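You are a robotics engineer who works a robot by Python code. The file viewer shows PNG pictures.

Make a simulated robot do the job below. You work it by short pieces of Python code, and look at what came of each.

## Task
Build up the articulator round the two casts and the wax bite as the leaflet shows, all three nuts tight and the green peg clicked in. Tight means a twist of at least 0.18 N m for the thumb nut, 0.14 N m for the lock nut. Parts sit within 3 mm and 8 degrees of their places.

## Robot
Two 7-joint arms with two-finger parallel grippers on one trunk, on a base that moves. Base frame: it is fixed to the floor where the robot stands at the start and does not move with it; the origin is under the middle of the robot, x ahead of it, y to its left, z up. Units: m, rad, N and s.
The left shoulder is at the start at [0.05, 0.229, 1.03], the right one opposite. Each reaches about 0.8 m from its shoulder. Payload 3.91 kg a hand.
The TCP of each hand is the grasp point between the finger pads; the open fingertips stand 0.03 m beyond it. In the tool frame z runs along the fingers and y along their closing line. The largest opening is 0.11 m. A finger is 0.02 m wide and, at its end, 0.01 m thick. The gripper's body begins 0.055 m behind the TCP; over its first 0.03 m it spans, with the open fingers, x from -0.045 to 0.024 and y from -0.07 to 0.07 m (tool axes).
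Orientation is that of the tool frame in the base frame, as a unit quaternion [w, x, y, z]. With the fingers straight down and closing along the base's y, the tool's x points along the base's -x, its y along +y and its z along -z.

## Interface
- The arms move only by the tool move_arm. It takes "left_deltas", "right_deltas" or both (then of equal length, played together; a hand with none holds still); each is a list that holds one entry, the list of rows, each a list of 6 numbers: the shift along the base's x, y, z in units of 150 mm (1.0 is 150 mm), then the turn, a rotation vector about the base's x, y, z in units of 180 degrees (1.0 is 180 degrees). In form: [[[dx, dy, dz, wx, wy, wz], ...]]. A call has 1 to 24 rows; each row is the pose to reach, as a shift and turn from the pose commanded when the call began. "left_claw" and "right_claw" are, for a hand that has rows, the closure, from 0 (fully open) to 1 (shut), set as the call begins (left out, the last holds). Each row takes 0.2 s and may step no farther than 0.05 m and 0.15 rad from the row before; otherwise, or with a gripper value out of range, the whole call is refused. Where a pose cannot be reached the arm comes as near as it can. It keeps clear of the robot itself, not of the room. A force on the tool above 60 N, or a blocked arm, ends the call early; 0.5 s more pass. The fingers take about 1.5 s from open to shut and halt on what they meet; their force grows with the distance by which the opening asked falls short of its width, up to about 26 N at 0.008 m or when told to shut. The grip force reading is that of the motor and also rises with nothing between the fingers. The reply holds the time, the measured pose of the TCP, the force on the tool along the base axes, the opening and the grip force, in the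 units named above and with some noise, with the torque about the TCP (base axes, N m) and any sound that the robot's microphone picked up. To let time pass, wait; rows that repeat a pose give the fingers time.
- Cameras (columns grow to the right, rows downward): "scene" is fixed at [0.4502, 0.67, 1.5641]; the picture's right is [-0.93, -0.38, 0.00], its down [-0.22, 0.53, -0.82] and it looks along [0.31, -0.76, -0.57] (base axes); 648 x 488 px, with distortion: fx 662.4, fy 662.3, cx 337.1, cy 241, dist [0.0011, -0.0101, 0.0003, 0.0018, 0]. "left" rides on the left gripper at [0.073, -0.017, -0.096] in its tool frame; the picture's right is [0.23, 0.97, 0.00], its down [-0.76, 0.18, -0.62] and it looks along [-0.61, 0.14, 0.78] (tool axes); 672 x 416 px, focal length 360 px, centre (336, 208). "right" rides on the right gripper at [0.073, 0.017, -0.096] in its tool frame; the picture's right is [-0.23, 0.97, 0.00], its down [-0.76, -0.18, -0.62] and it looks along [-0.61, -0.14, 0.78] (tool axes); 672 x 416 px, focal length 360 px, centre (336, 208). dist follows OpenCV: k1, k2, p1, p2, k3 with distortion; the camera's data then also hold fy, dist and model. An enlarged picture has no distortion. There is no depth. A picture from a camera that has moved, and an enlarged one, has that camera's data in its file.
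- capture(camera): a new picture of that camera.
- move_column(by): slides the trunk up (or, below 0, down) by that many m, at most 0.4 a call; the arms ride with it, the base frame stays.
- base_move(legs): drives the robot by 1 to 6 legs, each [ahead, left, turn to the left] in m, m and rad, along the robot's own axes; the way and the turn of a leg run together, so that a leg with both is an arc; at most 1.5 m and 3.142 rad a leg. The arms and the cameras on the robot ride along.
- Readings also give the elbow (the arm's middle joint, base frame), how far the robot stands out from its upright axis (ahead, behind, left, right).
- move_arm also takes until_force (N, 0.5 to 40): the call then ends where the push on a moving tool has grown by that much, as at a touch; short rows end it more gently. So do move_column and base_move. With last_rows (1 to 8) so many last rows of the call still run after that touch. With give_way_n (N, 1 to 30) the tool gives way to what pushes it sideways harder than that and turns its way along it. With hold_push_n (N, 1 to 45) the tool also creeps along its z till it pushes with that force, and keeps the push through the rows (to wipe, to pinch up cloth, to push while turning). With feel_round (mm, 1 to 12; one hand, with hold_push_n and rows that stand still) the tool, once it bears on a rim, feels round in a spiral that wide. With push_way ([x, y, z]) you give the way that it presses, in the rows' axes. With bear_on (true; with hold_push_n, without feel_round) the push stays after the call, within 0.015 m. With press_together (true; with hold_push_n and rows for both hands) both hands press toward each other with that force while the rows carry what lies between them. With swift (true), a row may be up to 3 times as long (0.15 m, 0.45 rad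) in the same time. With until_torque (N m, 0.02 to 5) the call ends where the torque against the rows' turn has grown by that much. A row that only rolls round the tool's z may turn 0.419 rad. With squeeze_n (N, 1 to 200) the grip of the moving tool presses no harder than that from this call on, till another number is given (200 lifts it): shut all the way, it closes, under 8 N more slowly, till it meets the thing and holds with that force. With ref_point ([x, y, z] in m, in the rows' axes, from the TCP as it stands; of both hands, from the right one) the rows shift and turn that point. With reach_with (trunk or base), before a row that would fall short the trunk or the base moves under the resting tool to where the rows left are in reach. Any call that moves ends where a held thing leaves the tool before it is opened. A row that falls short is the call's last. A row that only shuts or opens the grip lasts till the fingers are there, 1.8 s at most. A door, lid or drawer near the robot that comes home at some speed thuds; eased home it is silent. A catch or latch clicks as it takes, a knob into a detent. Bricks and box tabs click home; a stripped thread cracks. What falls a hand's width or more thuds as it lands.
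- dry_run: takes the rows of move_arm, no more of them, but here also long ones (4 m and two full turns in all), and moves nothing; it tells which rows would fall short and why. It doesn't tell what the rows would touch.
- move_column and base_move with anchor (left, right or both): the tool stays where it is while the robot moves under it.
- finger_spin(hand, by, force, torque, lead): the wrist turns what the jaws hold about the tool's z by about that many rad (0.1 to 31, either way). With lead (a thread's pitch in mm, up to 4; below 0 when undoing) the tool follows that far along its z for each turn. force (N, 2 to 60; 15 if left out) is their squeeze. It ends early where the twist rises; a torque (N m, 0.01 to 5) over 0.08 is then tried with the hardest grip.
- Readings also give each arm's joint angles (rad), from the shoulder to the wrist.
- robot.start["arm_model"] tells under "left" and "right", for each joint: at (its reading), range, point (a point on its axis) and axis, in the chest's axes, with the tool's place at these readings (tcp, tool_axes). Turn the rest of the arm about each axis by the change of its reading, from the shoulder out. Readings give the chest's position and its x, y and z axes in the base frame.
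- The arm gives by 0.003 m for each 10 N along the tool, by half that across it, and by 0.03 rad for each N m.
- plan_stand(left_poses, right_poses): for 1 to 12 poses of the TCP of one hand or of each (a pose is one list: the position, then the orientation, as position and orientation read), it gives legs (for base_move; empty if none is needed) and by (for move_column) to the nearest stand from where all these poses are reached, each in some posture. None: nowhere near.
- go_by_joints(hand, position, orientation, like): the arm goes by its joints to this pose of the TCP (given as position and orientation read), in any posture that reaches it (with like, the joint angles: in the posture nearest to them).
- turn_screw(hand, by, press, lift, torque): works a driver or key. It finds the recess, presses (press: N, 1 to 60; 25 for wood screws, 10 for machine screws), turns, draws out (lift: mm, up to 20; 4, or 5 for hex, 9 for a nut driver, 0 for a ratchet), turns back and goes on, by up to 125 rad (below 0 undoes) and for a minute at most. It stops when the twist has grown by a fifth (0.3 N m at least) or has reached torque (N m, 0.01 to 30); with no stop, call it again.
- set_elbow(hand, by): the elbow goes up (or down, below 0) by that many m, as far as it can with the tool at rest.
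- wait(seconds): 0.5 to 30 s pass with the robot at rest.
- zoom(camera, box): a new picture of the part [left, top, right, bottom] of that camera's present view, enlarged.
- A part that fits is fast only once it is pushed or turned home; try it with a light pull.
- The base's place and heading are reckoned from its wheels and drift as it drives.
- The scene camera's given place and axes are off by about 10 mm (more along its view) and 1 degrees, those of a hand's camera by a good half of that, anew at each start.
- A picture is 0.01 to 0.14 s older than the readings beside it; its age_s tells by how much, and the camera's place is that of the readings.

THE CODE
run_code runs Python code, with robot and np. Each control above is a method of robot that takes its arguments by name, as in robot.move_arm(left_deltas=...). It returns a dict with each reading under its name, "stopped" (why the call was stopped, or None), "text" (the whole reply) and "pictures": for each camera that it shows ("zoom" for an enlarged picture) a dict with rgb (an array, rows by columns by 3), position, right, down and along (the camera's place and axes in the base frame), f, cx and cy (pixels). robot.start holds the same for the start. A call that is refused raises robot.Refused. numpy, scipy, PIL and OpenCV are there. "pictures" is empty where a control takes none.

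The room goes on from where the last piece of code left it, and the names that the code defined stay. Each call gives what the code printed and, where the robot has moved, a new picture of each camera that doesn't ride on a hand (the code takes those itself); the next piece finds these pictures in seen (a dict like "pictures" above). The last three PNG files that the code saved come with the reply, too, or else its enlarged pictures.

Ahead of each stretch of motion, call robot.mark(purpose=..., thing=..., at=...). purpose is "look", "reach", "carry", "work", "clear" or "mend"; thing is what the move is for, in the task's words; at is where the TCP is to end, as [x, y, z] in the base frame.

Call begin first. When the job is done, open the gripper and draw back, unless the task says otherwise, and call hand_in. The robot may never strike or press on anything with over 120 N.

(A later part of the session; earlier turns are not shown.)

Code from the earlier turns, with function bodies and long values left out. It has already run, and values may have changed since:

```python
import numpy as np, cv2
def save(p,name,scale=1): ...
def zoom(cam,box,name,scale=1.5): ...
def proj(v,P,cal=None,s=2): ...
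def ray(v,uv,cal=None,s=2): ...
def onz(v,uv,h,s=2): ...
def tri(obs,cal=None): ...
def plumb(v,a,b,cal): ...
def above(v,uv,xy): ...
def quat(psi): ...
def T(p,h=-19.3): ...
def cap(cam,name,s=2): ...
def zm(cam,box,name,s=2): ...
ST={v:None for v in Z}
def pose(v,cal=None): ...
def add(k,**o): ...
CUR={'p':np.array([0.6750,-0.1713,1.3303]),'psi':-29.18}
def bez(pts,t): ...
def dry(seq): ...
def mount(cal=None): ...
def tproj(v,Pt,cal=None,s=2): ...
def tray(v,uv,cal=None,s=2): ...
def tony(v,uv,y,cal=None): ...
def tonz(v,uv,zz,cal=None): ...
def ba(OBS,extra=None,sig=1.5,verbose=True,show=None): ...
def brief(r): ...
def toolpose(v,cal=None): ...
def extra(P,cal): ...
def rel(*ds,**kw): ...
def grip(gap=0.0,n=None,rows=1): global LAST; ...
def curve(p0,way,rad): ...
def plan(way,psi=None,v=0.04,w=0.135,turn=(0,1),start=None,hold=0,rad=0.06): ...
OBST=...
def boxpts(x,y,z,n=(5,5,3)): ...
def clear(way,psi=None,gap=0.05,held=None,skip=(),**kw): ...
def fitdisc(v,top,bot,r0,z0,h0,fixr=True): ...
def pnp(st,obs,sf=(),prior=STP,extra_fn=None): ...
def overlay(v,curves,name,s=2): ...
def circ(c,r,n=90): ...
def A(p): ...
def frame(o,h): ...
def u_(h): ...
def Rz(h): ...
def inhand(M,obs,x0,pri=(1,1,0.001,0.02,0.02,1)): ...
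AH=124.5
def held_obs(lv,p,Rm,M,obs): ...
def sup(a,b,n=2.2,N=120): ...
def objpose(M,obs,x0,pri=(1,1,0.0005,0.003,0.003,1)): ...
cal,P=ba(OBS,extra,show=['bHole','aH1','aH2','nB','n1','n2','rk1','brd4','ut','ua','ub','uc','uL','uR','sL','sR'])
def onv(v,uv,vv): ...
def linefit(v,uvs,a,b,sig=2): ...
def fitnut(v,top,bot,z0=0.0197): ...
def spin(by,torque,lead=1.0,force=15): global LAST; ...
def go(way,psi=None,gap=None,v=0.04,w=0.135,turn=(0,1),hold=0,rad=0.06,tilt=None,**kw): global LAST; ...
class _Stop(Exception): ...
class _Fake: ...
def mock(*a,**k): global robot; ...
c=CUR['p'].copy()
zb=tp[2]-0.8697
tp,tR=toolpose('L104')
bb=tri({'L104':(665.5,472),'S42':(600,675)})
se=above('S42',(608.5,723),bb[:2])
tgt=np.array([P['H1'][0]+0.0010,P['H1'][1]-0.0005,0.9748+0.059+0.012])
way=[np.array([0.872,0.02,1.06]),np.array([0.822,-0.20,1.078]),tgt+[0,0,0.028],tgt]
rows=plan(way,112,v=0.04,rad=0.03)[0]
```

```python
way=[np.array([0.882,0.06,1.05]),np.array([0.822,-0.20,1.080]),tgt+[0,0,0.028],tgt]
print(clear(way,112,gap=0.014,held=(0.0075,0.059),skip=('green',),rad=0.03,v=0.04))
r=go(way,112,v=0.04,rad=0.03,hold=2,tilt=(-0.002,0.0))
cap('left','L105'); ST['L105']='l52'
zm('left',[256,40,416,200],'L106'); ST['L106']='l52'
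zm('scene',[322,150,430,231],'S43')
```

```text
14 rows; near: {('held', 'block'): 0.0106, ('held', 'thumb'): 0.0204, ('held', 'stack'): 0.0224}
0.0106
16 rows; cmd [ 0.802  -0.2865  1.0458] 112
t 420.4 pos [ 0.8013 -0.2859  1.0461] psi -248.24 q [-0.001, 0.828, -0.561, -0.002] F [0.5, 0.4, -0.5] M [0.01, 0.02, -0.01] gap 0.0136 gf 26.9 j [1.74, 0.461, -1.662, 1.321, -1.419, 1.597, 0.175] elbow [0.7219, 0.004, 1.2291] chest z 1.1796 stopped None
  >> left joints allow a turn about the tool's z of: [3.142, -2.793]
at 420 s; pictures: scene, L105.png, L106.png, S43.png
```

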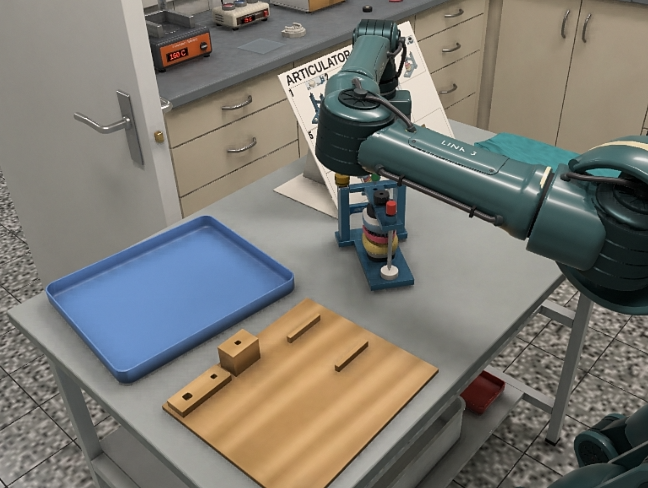

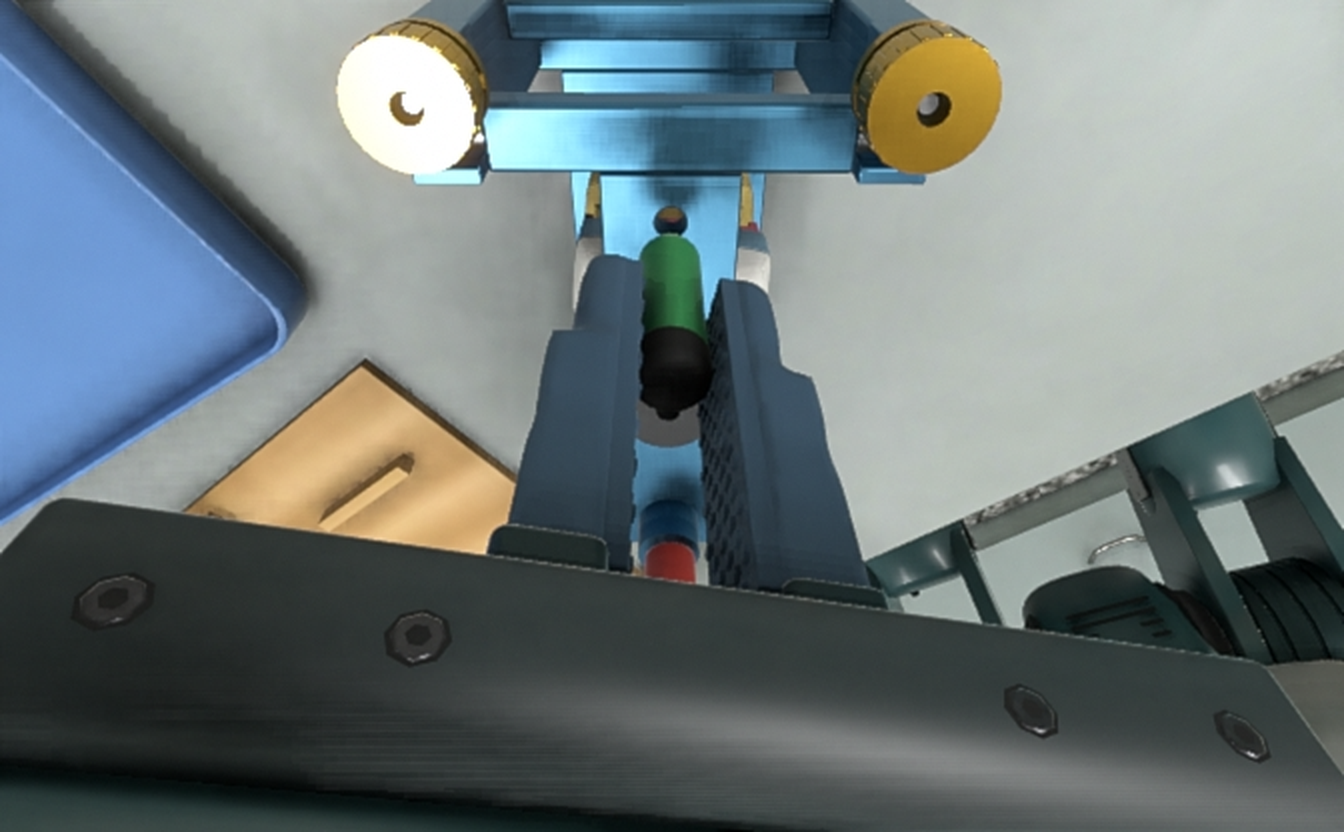

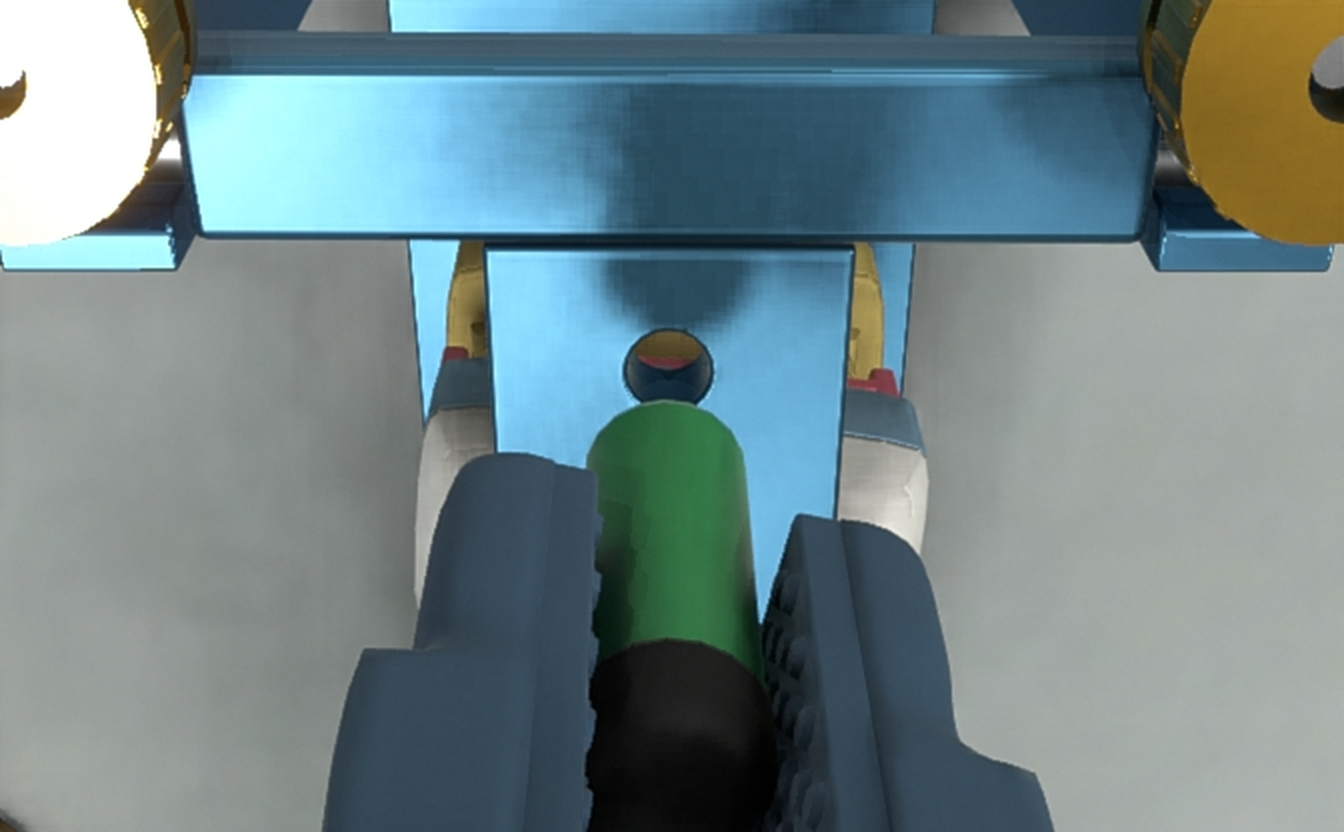

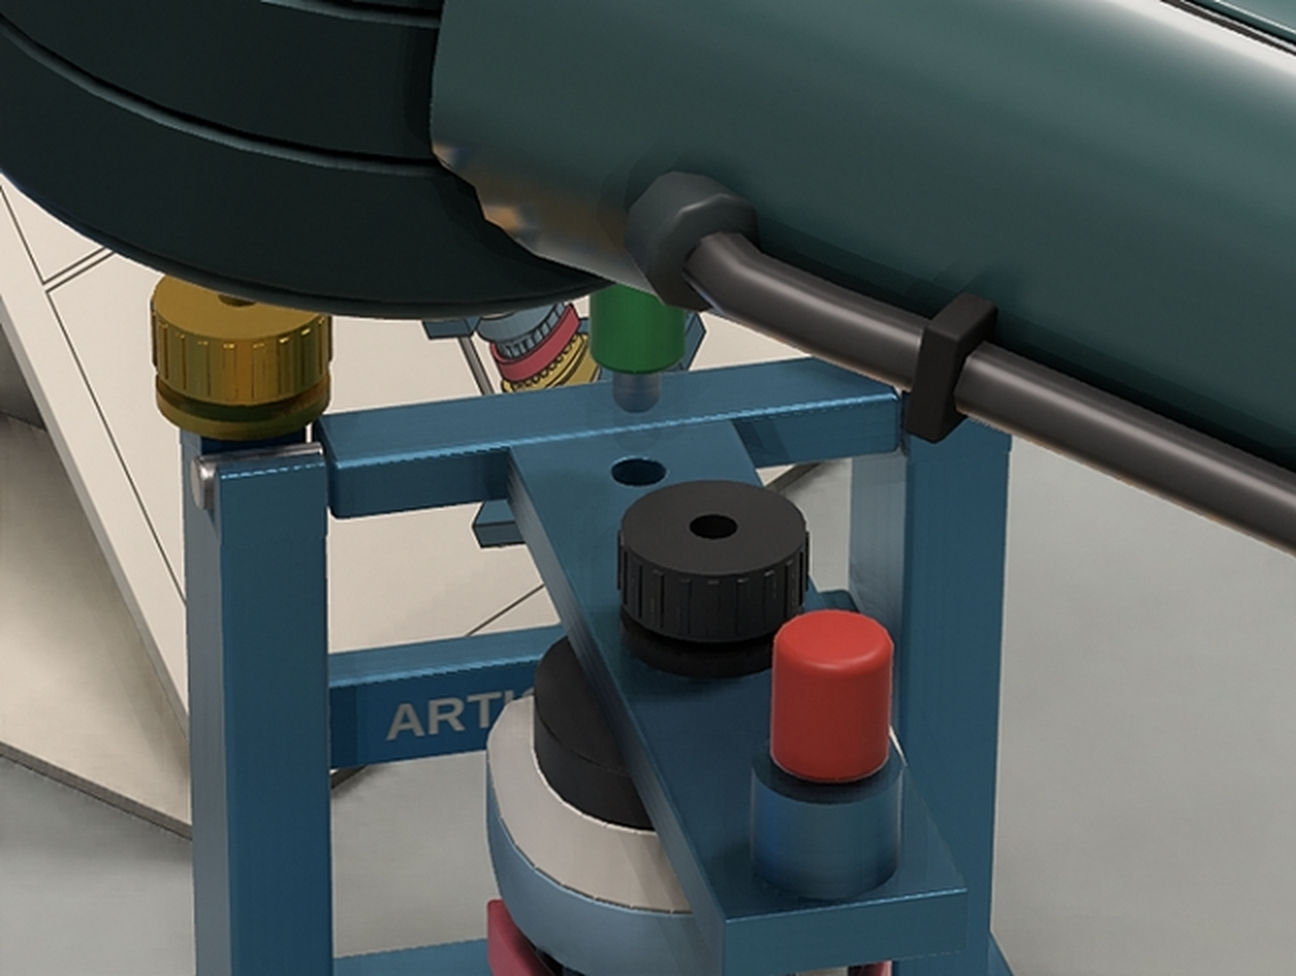

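```python
pnp('l52',[('L105','N2',(406.5,108)),('L105','N1',(934,109)),('L106','pLo',(3,269)),('L106','pLi',(174,269)),('L106','pRi',(1158,271)),('L106','pRo',(1329,271)),('L105','brd2',(365,358))])
tp,tR=toolpose('L106'); print(tp,tR)
h=onz('L106',(668.5,370.5),0.9748); print('hole',h,tri({'L106':(668.5,370.5),'S43':(638.5,471)}), 'r',np.linalg.norm(onz('L106',(624,370),0.9748)-onz('L106',(713,370),0.9748))/2)
print('body',tp+tR@np.array([0.0005,-0.0002,0.0507]),'stem',tp+tR@np.array([0.0005,-0.0002,0.0584]))
print('body tri',tri({'L106':(665.5,471),'S43':(636.5,349)}))
for z in (0.938,0.944):
    a,b=onz('L106',(436,409),z),onz('L106',(915,446),z); print('upper',z,A(a),A(b),np.degrees(np.arctan2(*(b-a)[[1,0]]))+180-(AH-90))
    a,b=onz('L106',(488,407),z),onz('L106',(845,433),z); print('upper in',z,np.degrees(np.arctan2(*(b-a)[[1,0]]))+180-(AH-90))
a,b=onz('L106',(455,349),0.922),onz('L106',(884,370),0.922); print('wax',A(a),A(b),np.degrees(np.arctan2(*(b-a)[[1,0]]))+180-(AH-90))
a,b=onz('L106',(203,236),0.976),onz('L106',(1140,239),0.976); print('bar',A(a),A(b),np.degrees(np.arctan2(*(b-a)[[1,0]]))+180-(AH-90))
zm('left',[276,76,396,166],'L107'); ST['L107']='l52'
```

```text
l52 [ 0.0134 -0.0193  0.0033 -0.0074 -0.0116  0.0124] res [ 24.7  96.3 -27.1  99.   -0.7 -42.    1.7 -39.4  -1.3 -34.   -0.4 -33.6   7.9  39.6]
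[ 0.8141 -0.3073  1.0499] [[ 0.3821 -0.924   0.0111]
 [-0.9241 -0.3822 -0.005 ]
 [ 0.0089 -0.0083 -0.9999]]
hole [ 0.814  -0.3069  0.9748] [ 0.809  -0.3038  0.9636] r 0.004295323338017843
body [ 0.815  -0.3079  0.9993] stem [ 0.8151 -0.308   0.9916]
body tri [ 0.8089 -0.3029  0.9848]
upper 0.938 [-0.1095 -0.0268  0.0718] [-0.1055  0.0306  0.0718] -3.9606776926857776
upper in 0.938 -3.6796837227094272
upper 0.944 [-0.1122 -0.026   0.0778] [-0.1084  0.0297  0.0778] -3.960677692685806
upper in 0.944 -3.679683722709541
wax [-0.1103 -0.0259  0.0558] [-0.1082  0.0281  0.0558] -2.153116331183469
bar [-0.1434 -0.0423  0.1098] [-0.1443  0.0436  0.1098] 0.6093081158196298
at 420 s; pictures: L107.png
```

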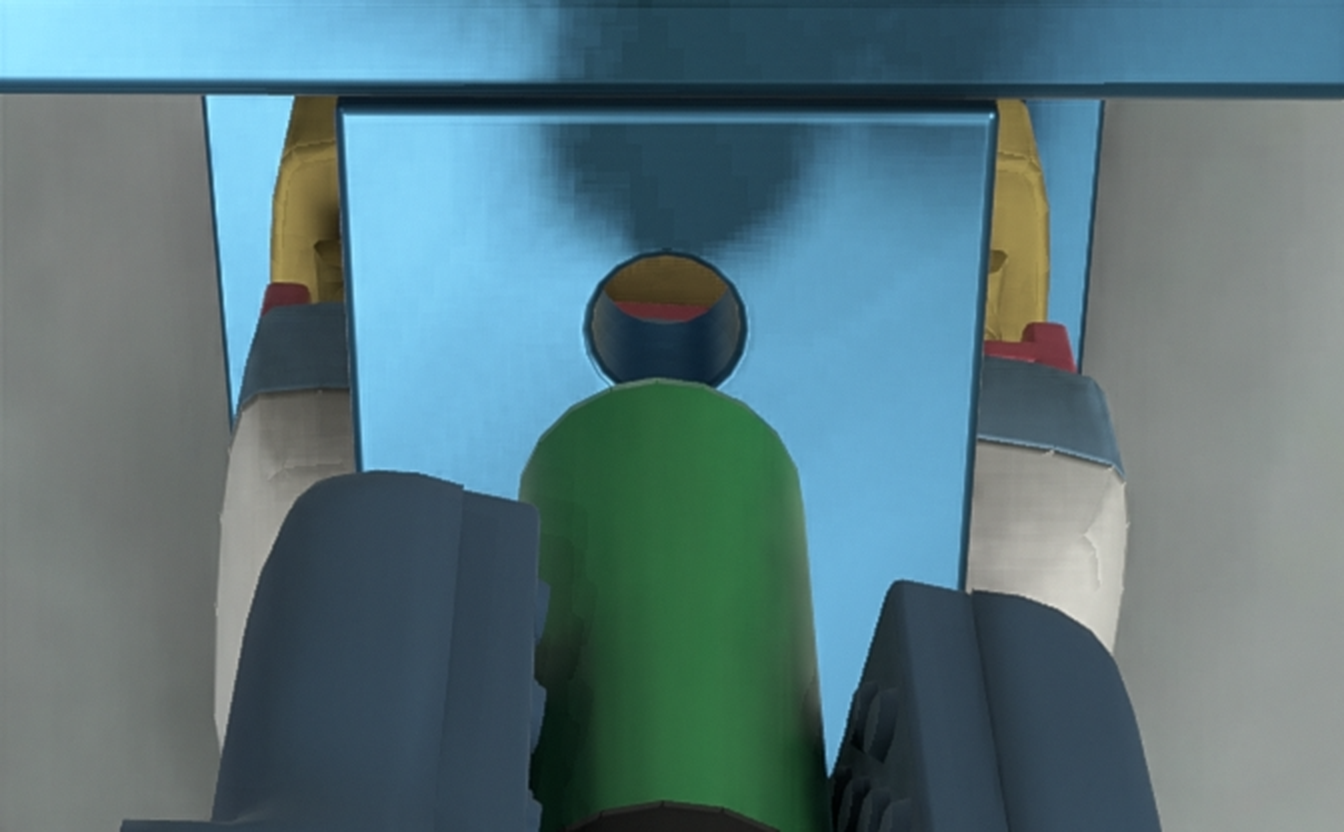

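```python
P['H1']=np.array([0.8007,-0.2860,0.9748])
pnp('l52',[('L105','N2',(406.5,108)),('L105','N1',(934,109)),('L106','H1',(668.5,370.5)),('L105','brd2',(365,358))])
tp,tR=toolpose('L106'); print(tp,tR)
h=onz('L107',(666,328),0.9748); print('hole',h,tri({'L106':(668.5,370.5),'S43':(638.5,471)}), 'r',np.linalg.norm(onz('L107',(585,328),0.9748)-onz('L107',(747,328),0.9748))/2, np.linalg.norm(onz('L107',(591,328),0.9748)-onz('L107',(741,328),0.9748))/2)
print('body',tp+tR@np.array([0.0005,-0.0002,0.0507]),'stem',tp+tR@np.array([0.0005,-0.0002,0.0584]))
print('body tri',tri({'L106':(665.5,471),'S43':(636.5,349)}))
print('stem w', np.linalg.norm(onz('S43',(612,398),0.988)-onz('S43',(661,398),0.988)), 'hole w',np.linalg.norm(onz('S43',(611.5,471),0.9748)-onz('S43',(666,471),0.9748)))
def ang(a,b): return np.degrees(np.arctan2(*(a-b)[[1,0]]))-(AH-90)
for nm,ua,ub,z in (('upper',(256,393),(1052,452),0.942),('wax',(285,284),(1047,323),0.922),('lower',(285,146),(1030,157),0.897),('bar',(0,92),(1340,97),0.976)):
    a,b=onz('L107',ua,z),onz('L107',ub,z); print(nm,A(a),A(b),round(ang(a,b),1))
```

```text
l52 [ 0.0003  0.0001 -0.0004  0.0039 -0.0006  0.0015] res [ 2.3  0.6  0.3 -0.8 -1.9 -1.5 -1.   4.4]
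[ 0.8005 -0.2863  1.0474] [[ 0.3721 -0.9282 -0.0001]
 [-0.9282 -0.3721  0.0062]
 [-0.0058 -0.0023 -1.    ]]
hole [ 0.8002 -0.2859  0.9748] [ 0.8002 -0.2862  0.9753] r 0.0043364318189099225 0.0040152146355511694
body [ 0.8009 -0.2863  0.9967] stem [ 0.8009 -0.2863  0.989 ]
body tri [ 0.8005 -0.286   0.9957]
stem w 0.0070781464609718 hole w 0.007933535588421354
upper [-0.0861 -0.0264  0.0758] [-0.082   0.0255  0.0758] -4.5
wax [-0.0848 -0.0263  0.0558] [-0.082   0.027   0.0558] -3.0
lower [-0.0849 -0.0284  0.0308] [-0.0841  0.0279  0.0308] -0.8
bar [-0.1185 -0.0338  0.1098] [-0.1184  0.0342  0.1098] -0.1
at 420 s; pictures: none, as the robot has not moved
```

```python
c=CUR['p'].copy()
r=go([c+[-0.0005,-0.0001,-0.006],c+[-0.0005,-0.0001,-0.024]],112,v=0.0025,rad=0.003,until_force=4)
print(CUR, r.get('left_mean force'))
cap('left','L108'); ST['L108']='l53'
zm('left',[256,40,416,200],'L109'); ST['L109']='l53'
zm('scene',[322,150,430,231],'S44')
```

```text
11 rows; cmd [ 0.8015 -0.2866  1.0218] 112
t 422.7 pos [ 0.8008 -0.2853  1.032 ] psi -248.24 q [-0.001, 0.828, -0.561, -0.002] F [-0.4, 0.2, 0.0] M [0.0, 0.05, 0.05] gap 0.0136 gf 25.6 j [1.716, 0.463, -1.67, 1.328, -1.435, 1.574, 0.178] elbow [0.7191, 0.0056, 1.2205] chest z 1.1795 stopped stopped in row 9 (left hand): the force on the tool changed by as much as was asked; the commanded pose now lies on the row's line, as far along as the tool got
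  >> left joints allow a turn about the tool's z of: [3.142, -2.793]
  >> stopped in row 9 (left hand): the force on the tool changed by as much as was asked; the commanded pose now lies on the row's line, as far along as the tool got
{'p': array([ 0.8015, -0.2866,  1.032 ]), 'psi': 112} None
at 423 s; pictures: scene, L108.png, L109.png, S44.png
```

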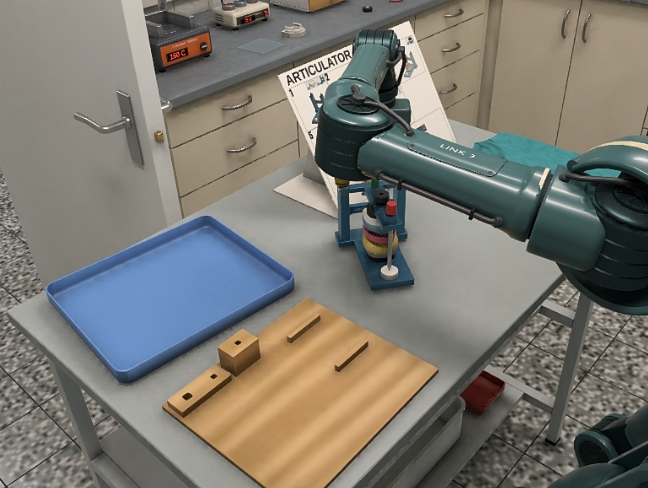

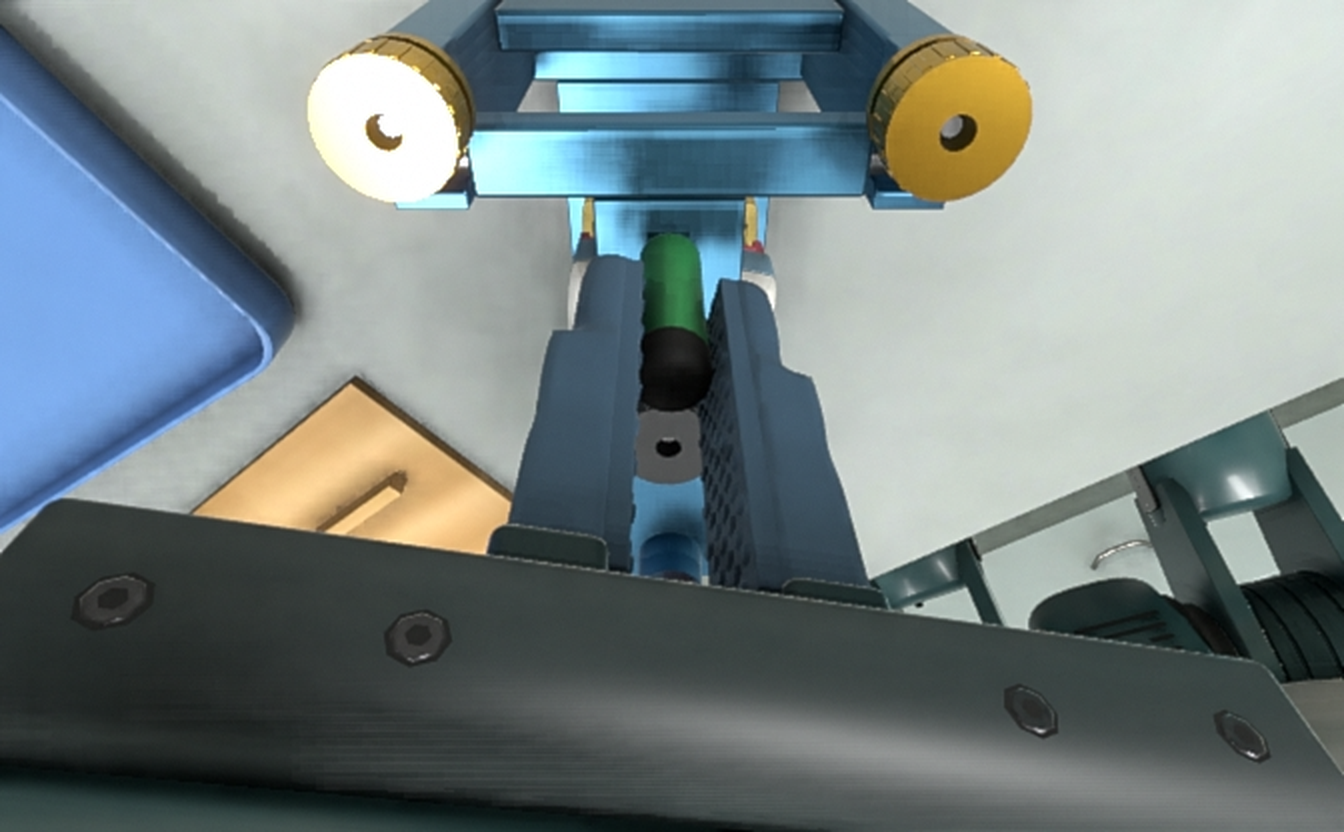

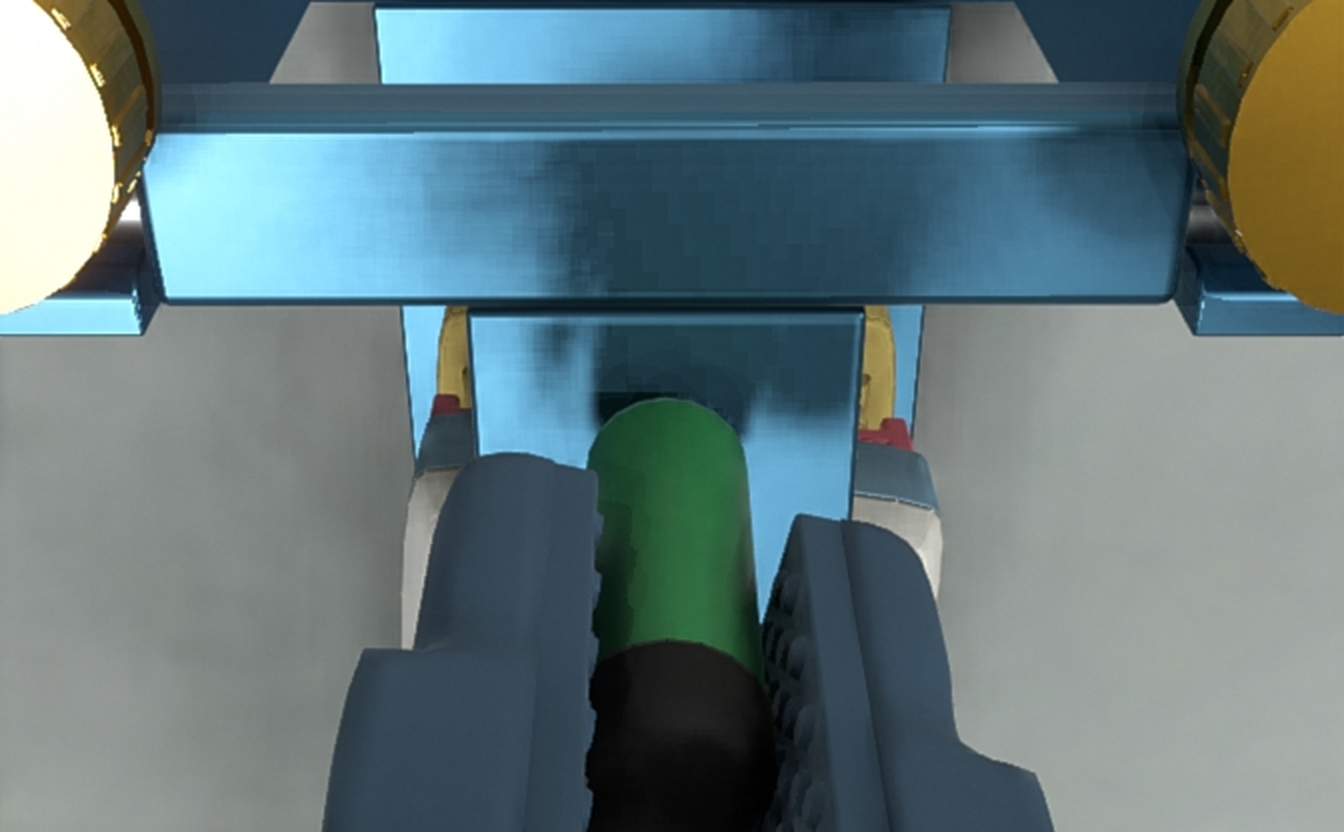

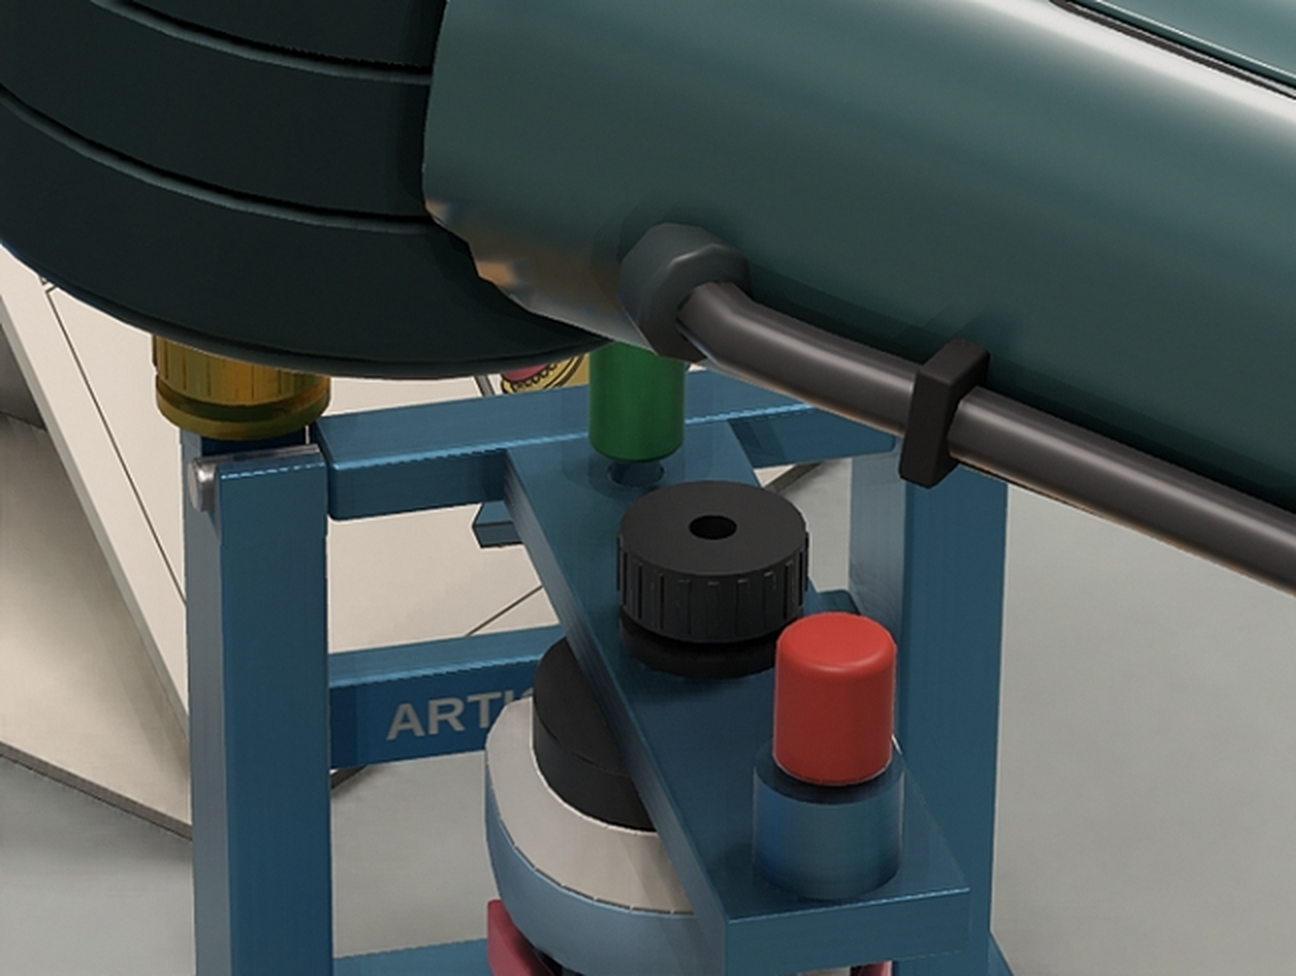

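```python
pnp('l53',[('L108','N2',(384,131.5)),('L108','N1',(958.5,132.5)),('L108','brd2',(354,376))])
tp,tR=toolpose('L109'); print(tp,tR)
# arm's rear corners in both stations give the hole's present place
a0,b0=onz('L106',(487,249),0.9748),onz('L106',(853,250),0.9748)
a1,b1=onz('L109',(470,314),0.9748),onz('L109',(864,314),0.9748)
h0=onz('L107',(666,328),0.9748)
print('corners',a0,b0,a1,b1); h1=h0+(a1+b1-a0-b0)/2; print('hole now',h1)
bt=tonz('L109',(667,468),0.0505); print('body tool',bt); bw=tp+tR@bt; print('body',bw, 'tri',tri({'L109':(667,468),'S44':(636,436)}))
print('hole scene',onz('S44',(636,473),0.9750), 'before', onz('S43',(638.5,471),0.9750))
zm('scene',[361,175,389,196],'S45')
```

```text
l53 [ 0.     -0.0003  0.0003  0.0039  0.      0.0023] res [ 0.8  0.1 -0.4 -1.7 -0.9  4. ]
[ 0.8002 -0.286   1.0324] [[ 0.3716 -0.9284 -0.0008]
 [-0.9283 -0.3716  0.0074]
 [-0.0071 -0.002  -1.    ]]
corners [ 0.8205 -0.2862  0.9748] [ 0.793  -0.3051  0.9748] [ 0.8205 -0.2858  0.9748] [ 0.793  -0.3048  0.9748]
hole now [ 0.8002 -0.2855  0.9748]
body tool [ 0.0009 -0.0002  0.0505]
body [ 0.8007 -0.2865  0.9819] tri [ 0.8004 -0.2862  0.9811]
hole scene [ 0.8003 -0.2861  0.975 ] before [ 0.8002 -0.2868  0.975 ]
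at 423 s; pictures: S45.png
```

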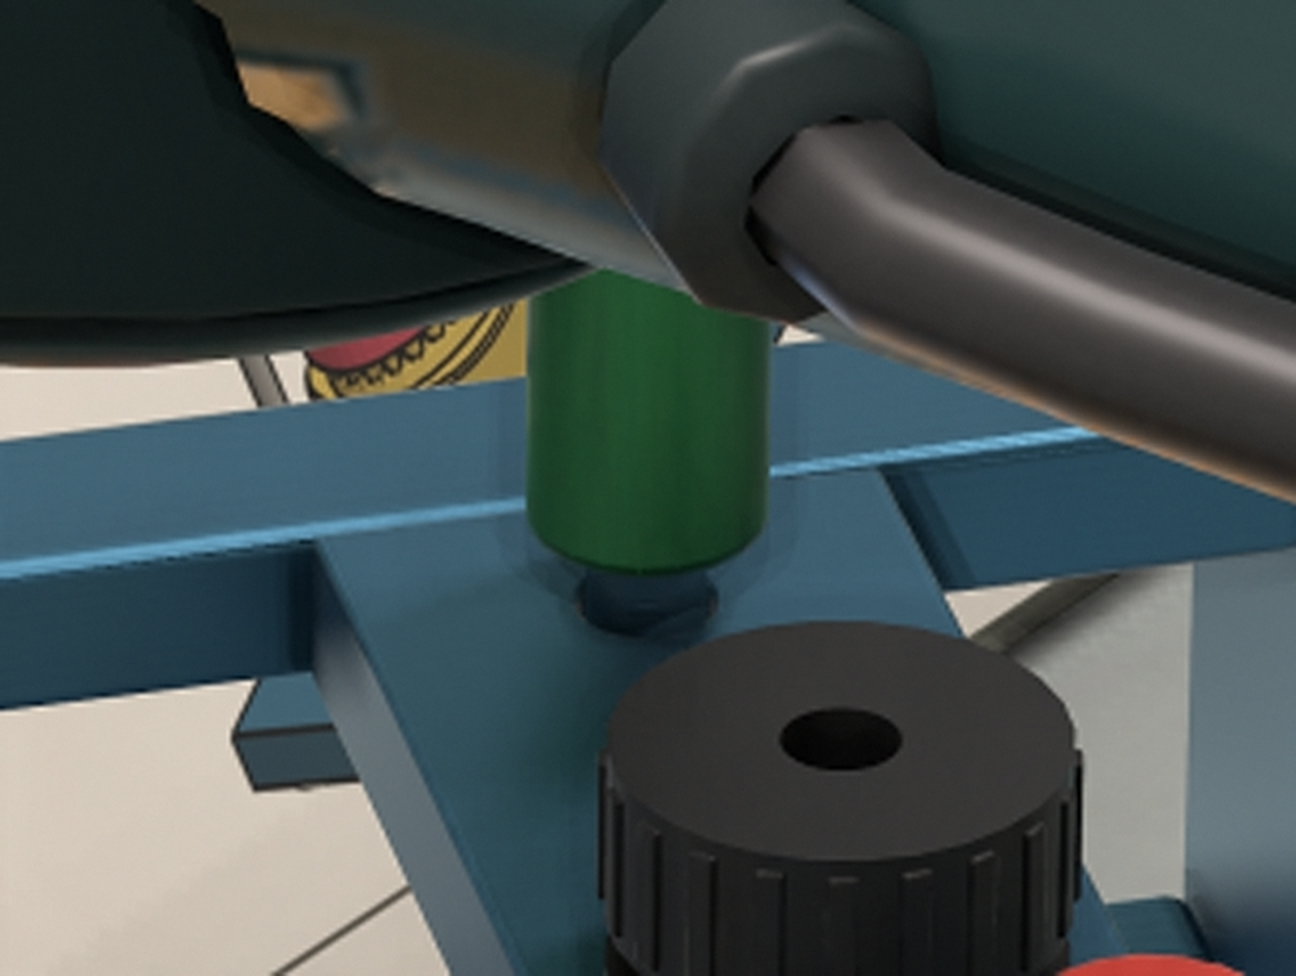

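```python
robot.mark(purpose='work', thing='green peg', at=[0.8015,-0.2866,1.025])
c=CUR['p'].copy()
r=go([c+[0,0,-0.014]],112,v=0.0012,until_force=25)
print(r['text'])
cap('left','L110'); ST['L110']='l54'
zm('left',[256,40,416,200],'L111'); ST['L111']='l54'
zm('scene',[322,150,430,231],'S46')
```

```text
13 rows; cmd [ 0.8015 -0.2866  1.018 ] 112
t 425.6 pos [ 0.8012 -0.2869  1.0254] psi -248.14 q [-0.001, 0.828, -0.56, 0.002] F [-1.1, 1.8, 12.6] M [0.15, 0.06, -0.02] gap 0.0136 gf 26.3 j [1.705, 0.466, -1.672, 1.333, -1.447, 1.559, 0.18] elbow [0.7246, 0.0054, 1.2146] chest z 1.1805 stopped None
  >> left joints allow a turn about the tool's z of: [3.142, -2.793]
  >> heard: snap
time: 425.6
left_position: [0.8012, -0.2869, 1.0254]
left_orientation: [-0.001, 0.828, -0.56, 0.002]
left_wrist_force: [-1.1, 1.8, 12.6]
left_moment: [0.15, 0.06, -0.02]
left_finger_gap: 0.0136
left_gripper_force: 26.3
left_joint angles: [1.705, 0.466, -1.672, 1.333, -1.447, 1.559, 0.18]
left_elbow: [0.7246, 0.0054, 1.2146]
right_position: [0.5236, -0.4614, 1.3459]
right_orientation: [0.001, 0.253, 0.968, 0.001]
right_wrist_force: [0.2, 0.0, -1.3]
right_moment: [0.02, -0.03, 0.01]
right_finger_gap: 0.1101
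right_gripper_force: 0.1
right_joint angles: [2.468, 0.517, -1.705, 1.377, -0.831, 2.009, -2.164]
right_elbow: [0.282, -0.5687, 1.3956]
left joints allow a turn about the tool's z of: [3.142, -2.793]
trunk travel left (down, up): [-0.4, 0.103]
robot x, y, heading: [0.2594, -0.1409, -0.505]
stands out: [0.637, 0.295, 0.416, 0.432]
chest position: [0.2602, -0.1393, 1.1805]
chest axes: [[0.8731, -0.4875, 0.0013], [0.4875, 0.8731, 0.0002], [-0.0012, 0.0004, 1.0]]
heard: snap
at 426 s; pictures: scene, L110.png, L111.png, S46.png
```

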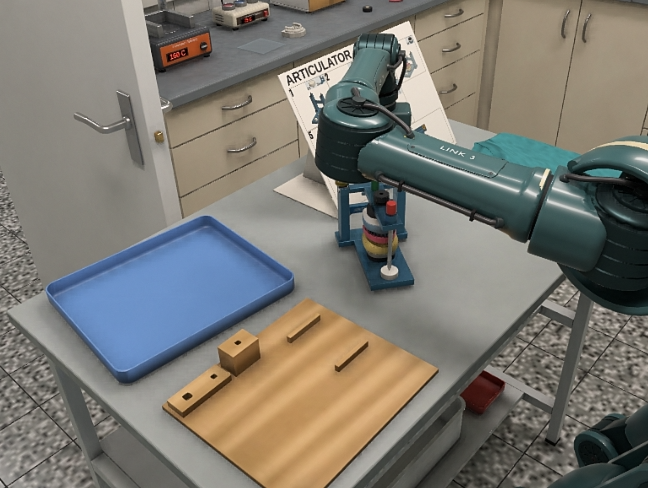

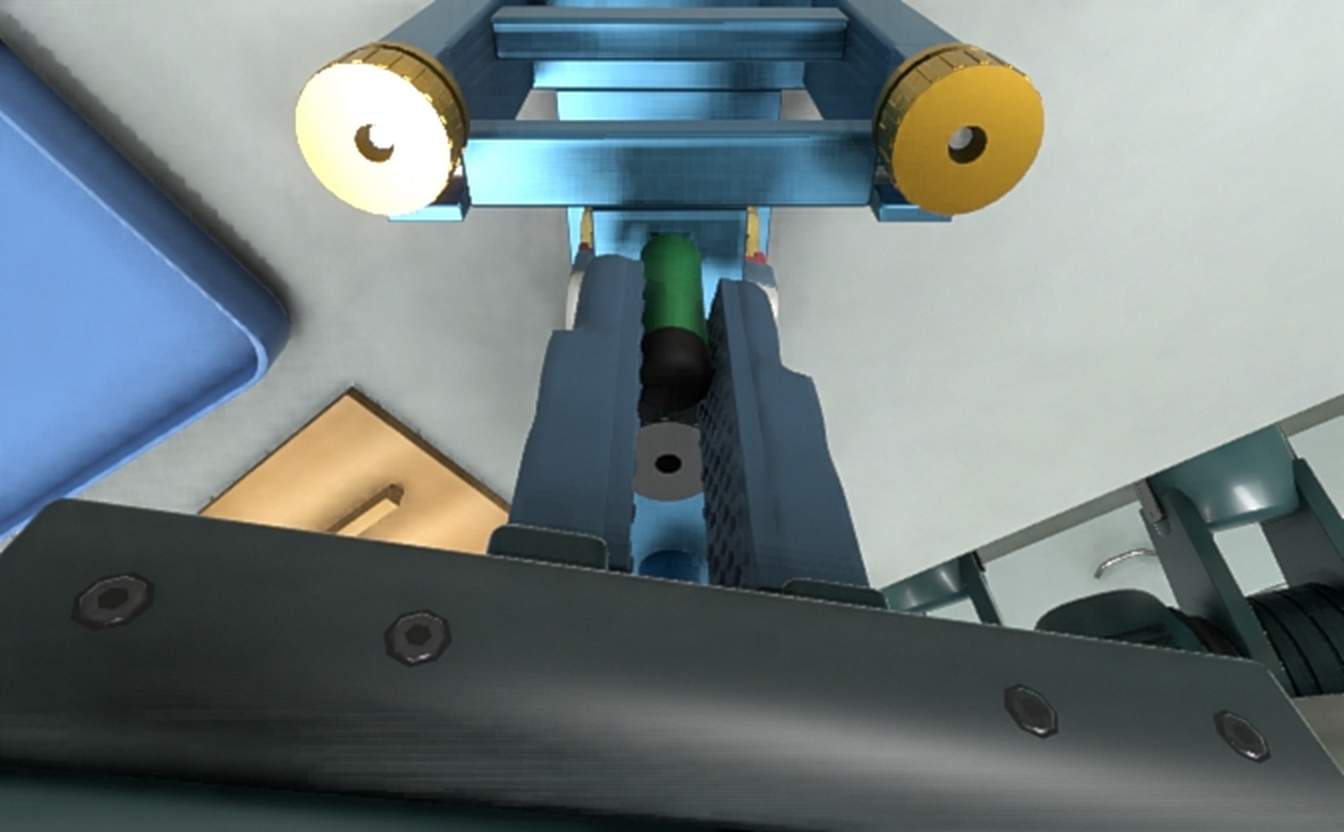

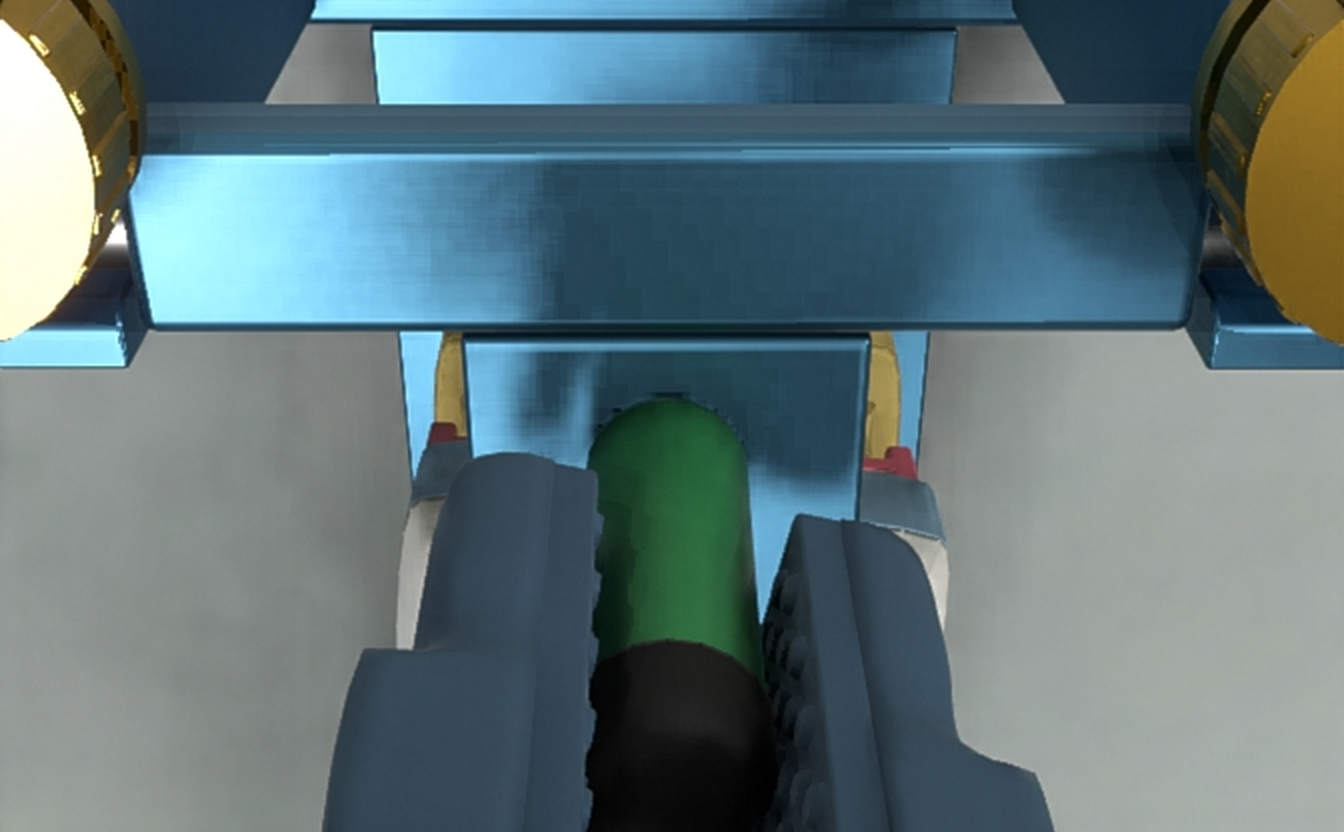

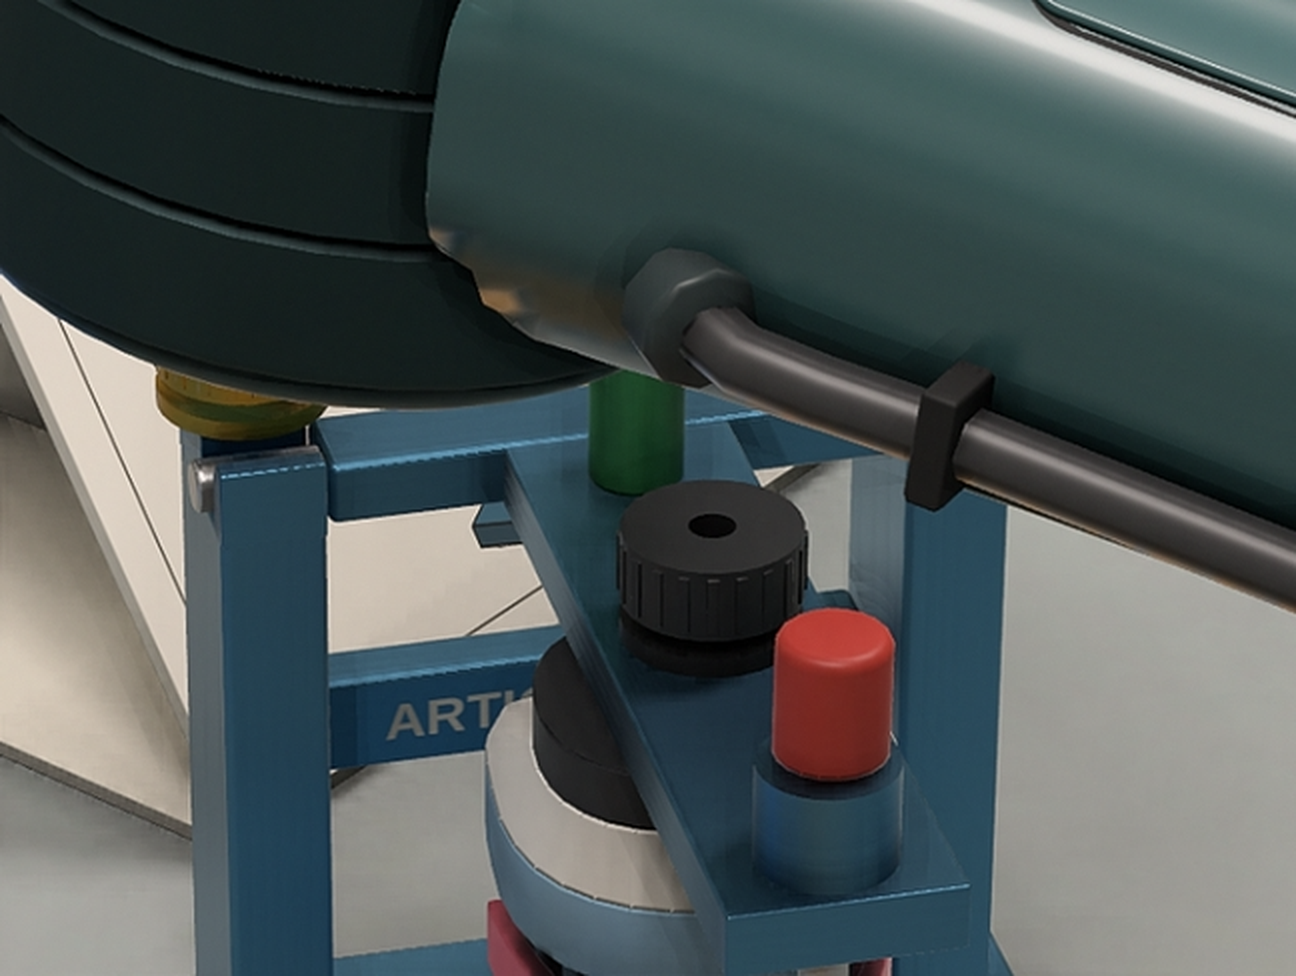

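```python
c=CUR['p'].copy()
r=go([c+[0,0,0.0088]],112,v=0.0025,hold=3)
print(r.get('left_mean force'), [l for l in r['text'].split('\n') if 'heard' in l])
zm('scene',[322,150,430,231],'S47')
```

```text
9 rows; cmd [ 0.8015 -0.2866  1.0268] 112
t 427.5 pos [ 0.8013 -0.2867  1.0259] psi -248.14 q [0.0, 0.828, -0.56, -0.002] F [-0.2, -0.7, -2.9] M [-0.07, 0.01, -0.01] gap 0.0136 gf 26.1 j [1.707, 0.466, -1.67, 1.333, -1.442, 1.566, 0.18] elbow [0.7246, 0.0054, 1.2146] chest z 1.1798 stopped None
  >> left joints allow a turn about the tool's z of: [3.142, -2.793]
[0.12, -0.36, -2.03] []
at 428 s; pictures: scene, S47.png
```

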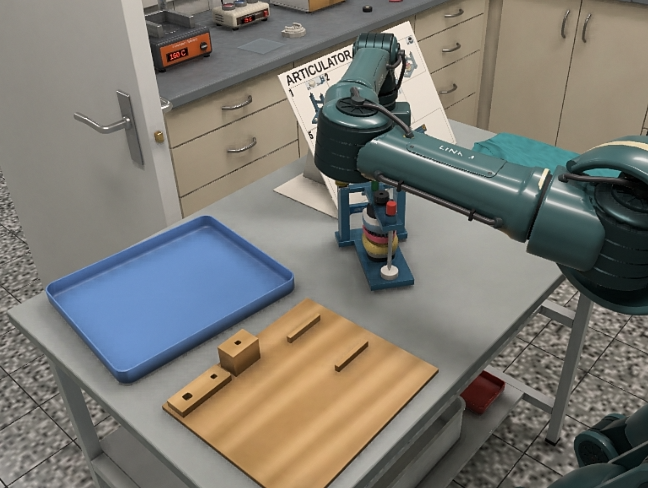

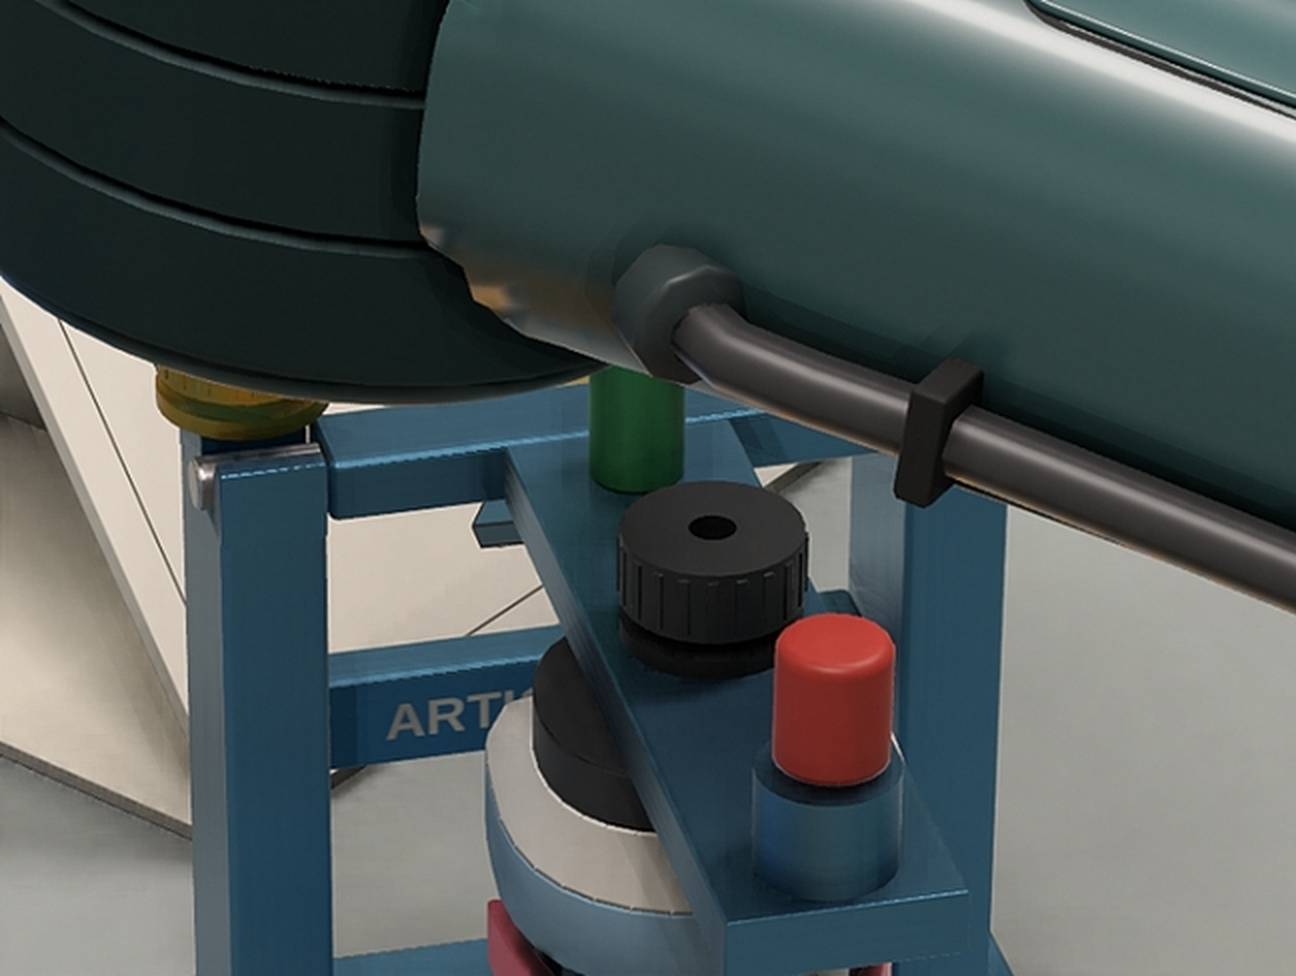

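```python
OBST['green']=(0.8003,-0.286,0.008,1.021)
end=np.array([0.70,-0.15,1.24])
robot.mark(purpose='clear', thing='green peg', at=end.tolist())
r=grip(0.045)
cap('left','L112'); ST['L112']='l55'
zm('left',[256,40,416,220],'L113'); ST['L113']='l55'
c=CUR['p'].copy()
way=[c+[0,0,0.10],end]
print(clear(way,105,gap=0.06,rad=0.05,turn=(0.35,1)))
print(dry([(way[0],112),(end,105)]))
r=go(way,105,gap=0.07,rad=0.05,turn=(0.35,1),v=0.035)
zm('scene',[318,148,438,298],'S48')
```

```text
t 428.3 pos [ 0.8021 -0.2872  1.0269] psi -248.14 q [0.0, 0.828, -0.56, -0.002] F [-0.7, -0.3, -0.8] M [0.01, 0.03, -0.01] gap 0.0444 gf 0.0 j [1.709, 0.466, -1.67, 1.332, -1.442, 1.566, 0.178] elbow [0.7228, 0.0024, 1.2141] chest z 1.1798 stopped None
  >> left joints allow a turn about the tool's z of: [3.142, -2.793]
9 rows; near: {('fing', 'green'): 0.0211, ('fing', 'postL'): 0.0031, ('fing', 'postR'): 0.0147, ('fing', 'thumb'): 0.0239}
0.0031
every row is in reach
None
10 rows; cmd [ 0.7  -0.15  1.24] 105
t 430.8 pos [ 0.6995 -0.1512  1.2392] psi -255.05 q [0.002, 0.793, -0.609, 0.0] F [0.7, 0.2, -0.2] M [0.03, -0.01, 0.02] gap 0.0693 gf 0.0 j [2.292, 0.801, -1.681, 1.752, -0.99, 1.871, 0.215] elbow [0.6727, 0.1354, 1.3283] chest z 1.1789 stopped None
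  >> left joints allow a turn about the tool's z of: [3.316, -3.142]
at 431 s; pictures: scene, L112.png, L113.png, S48.png
```

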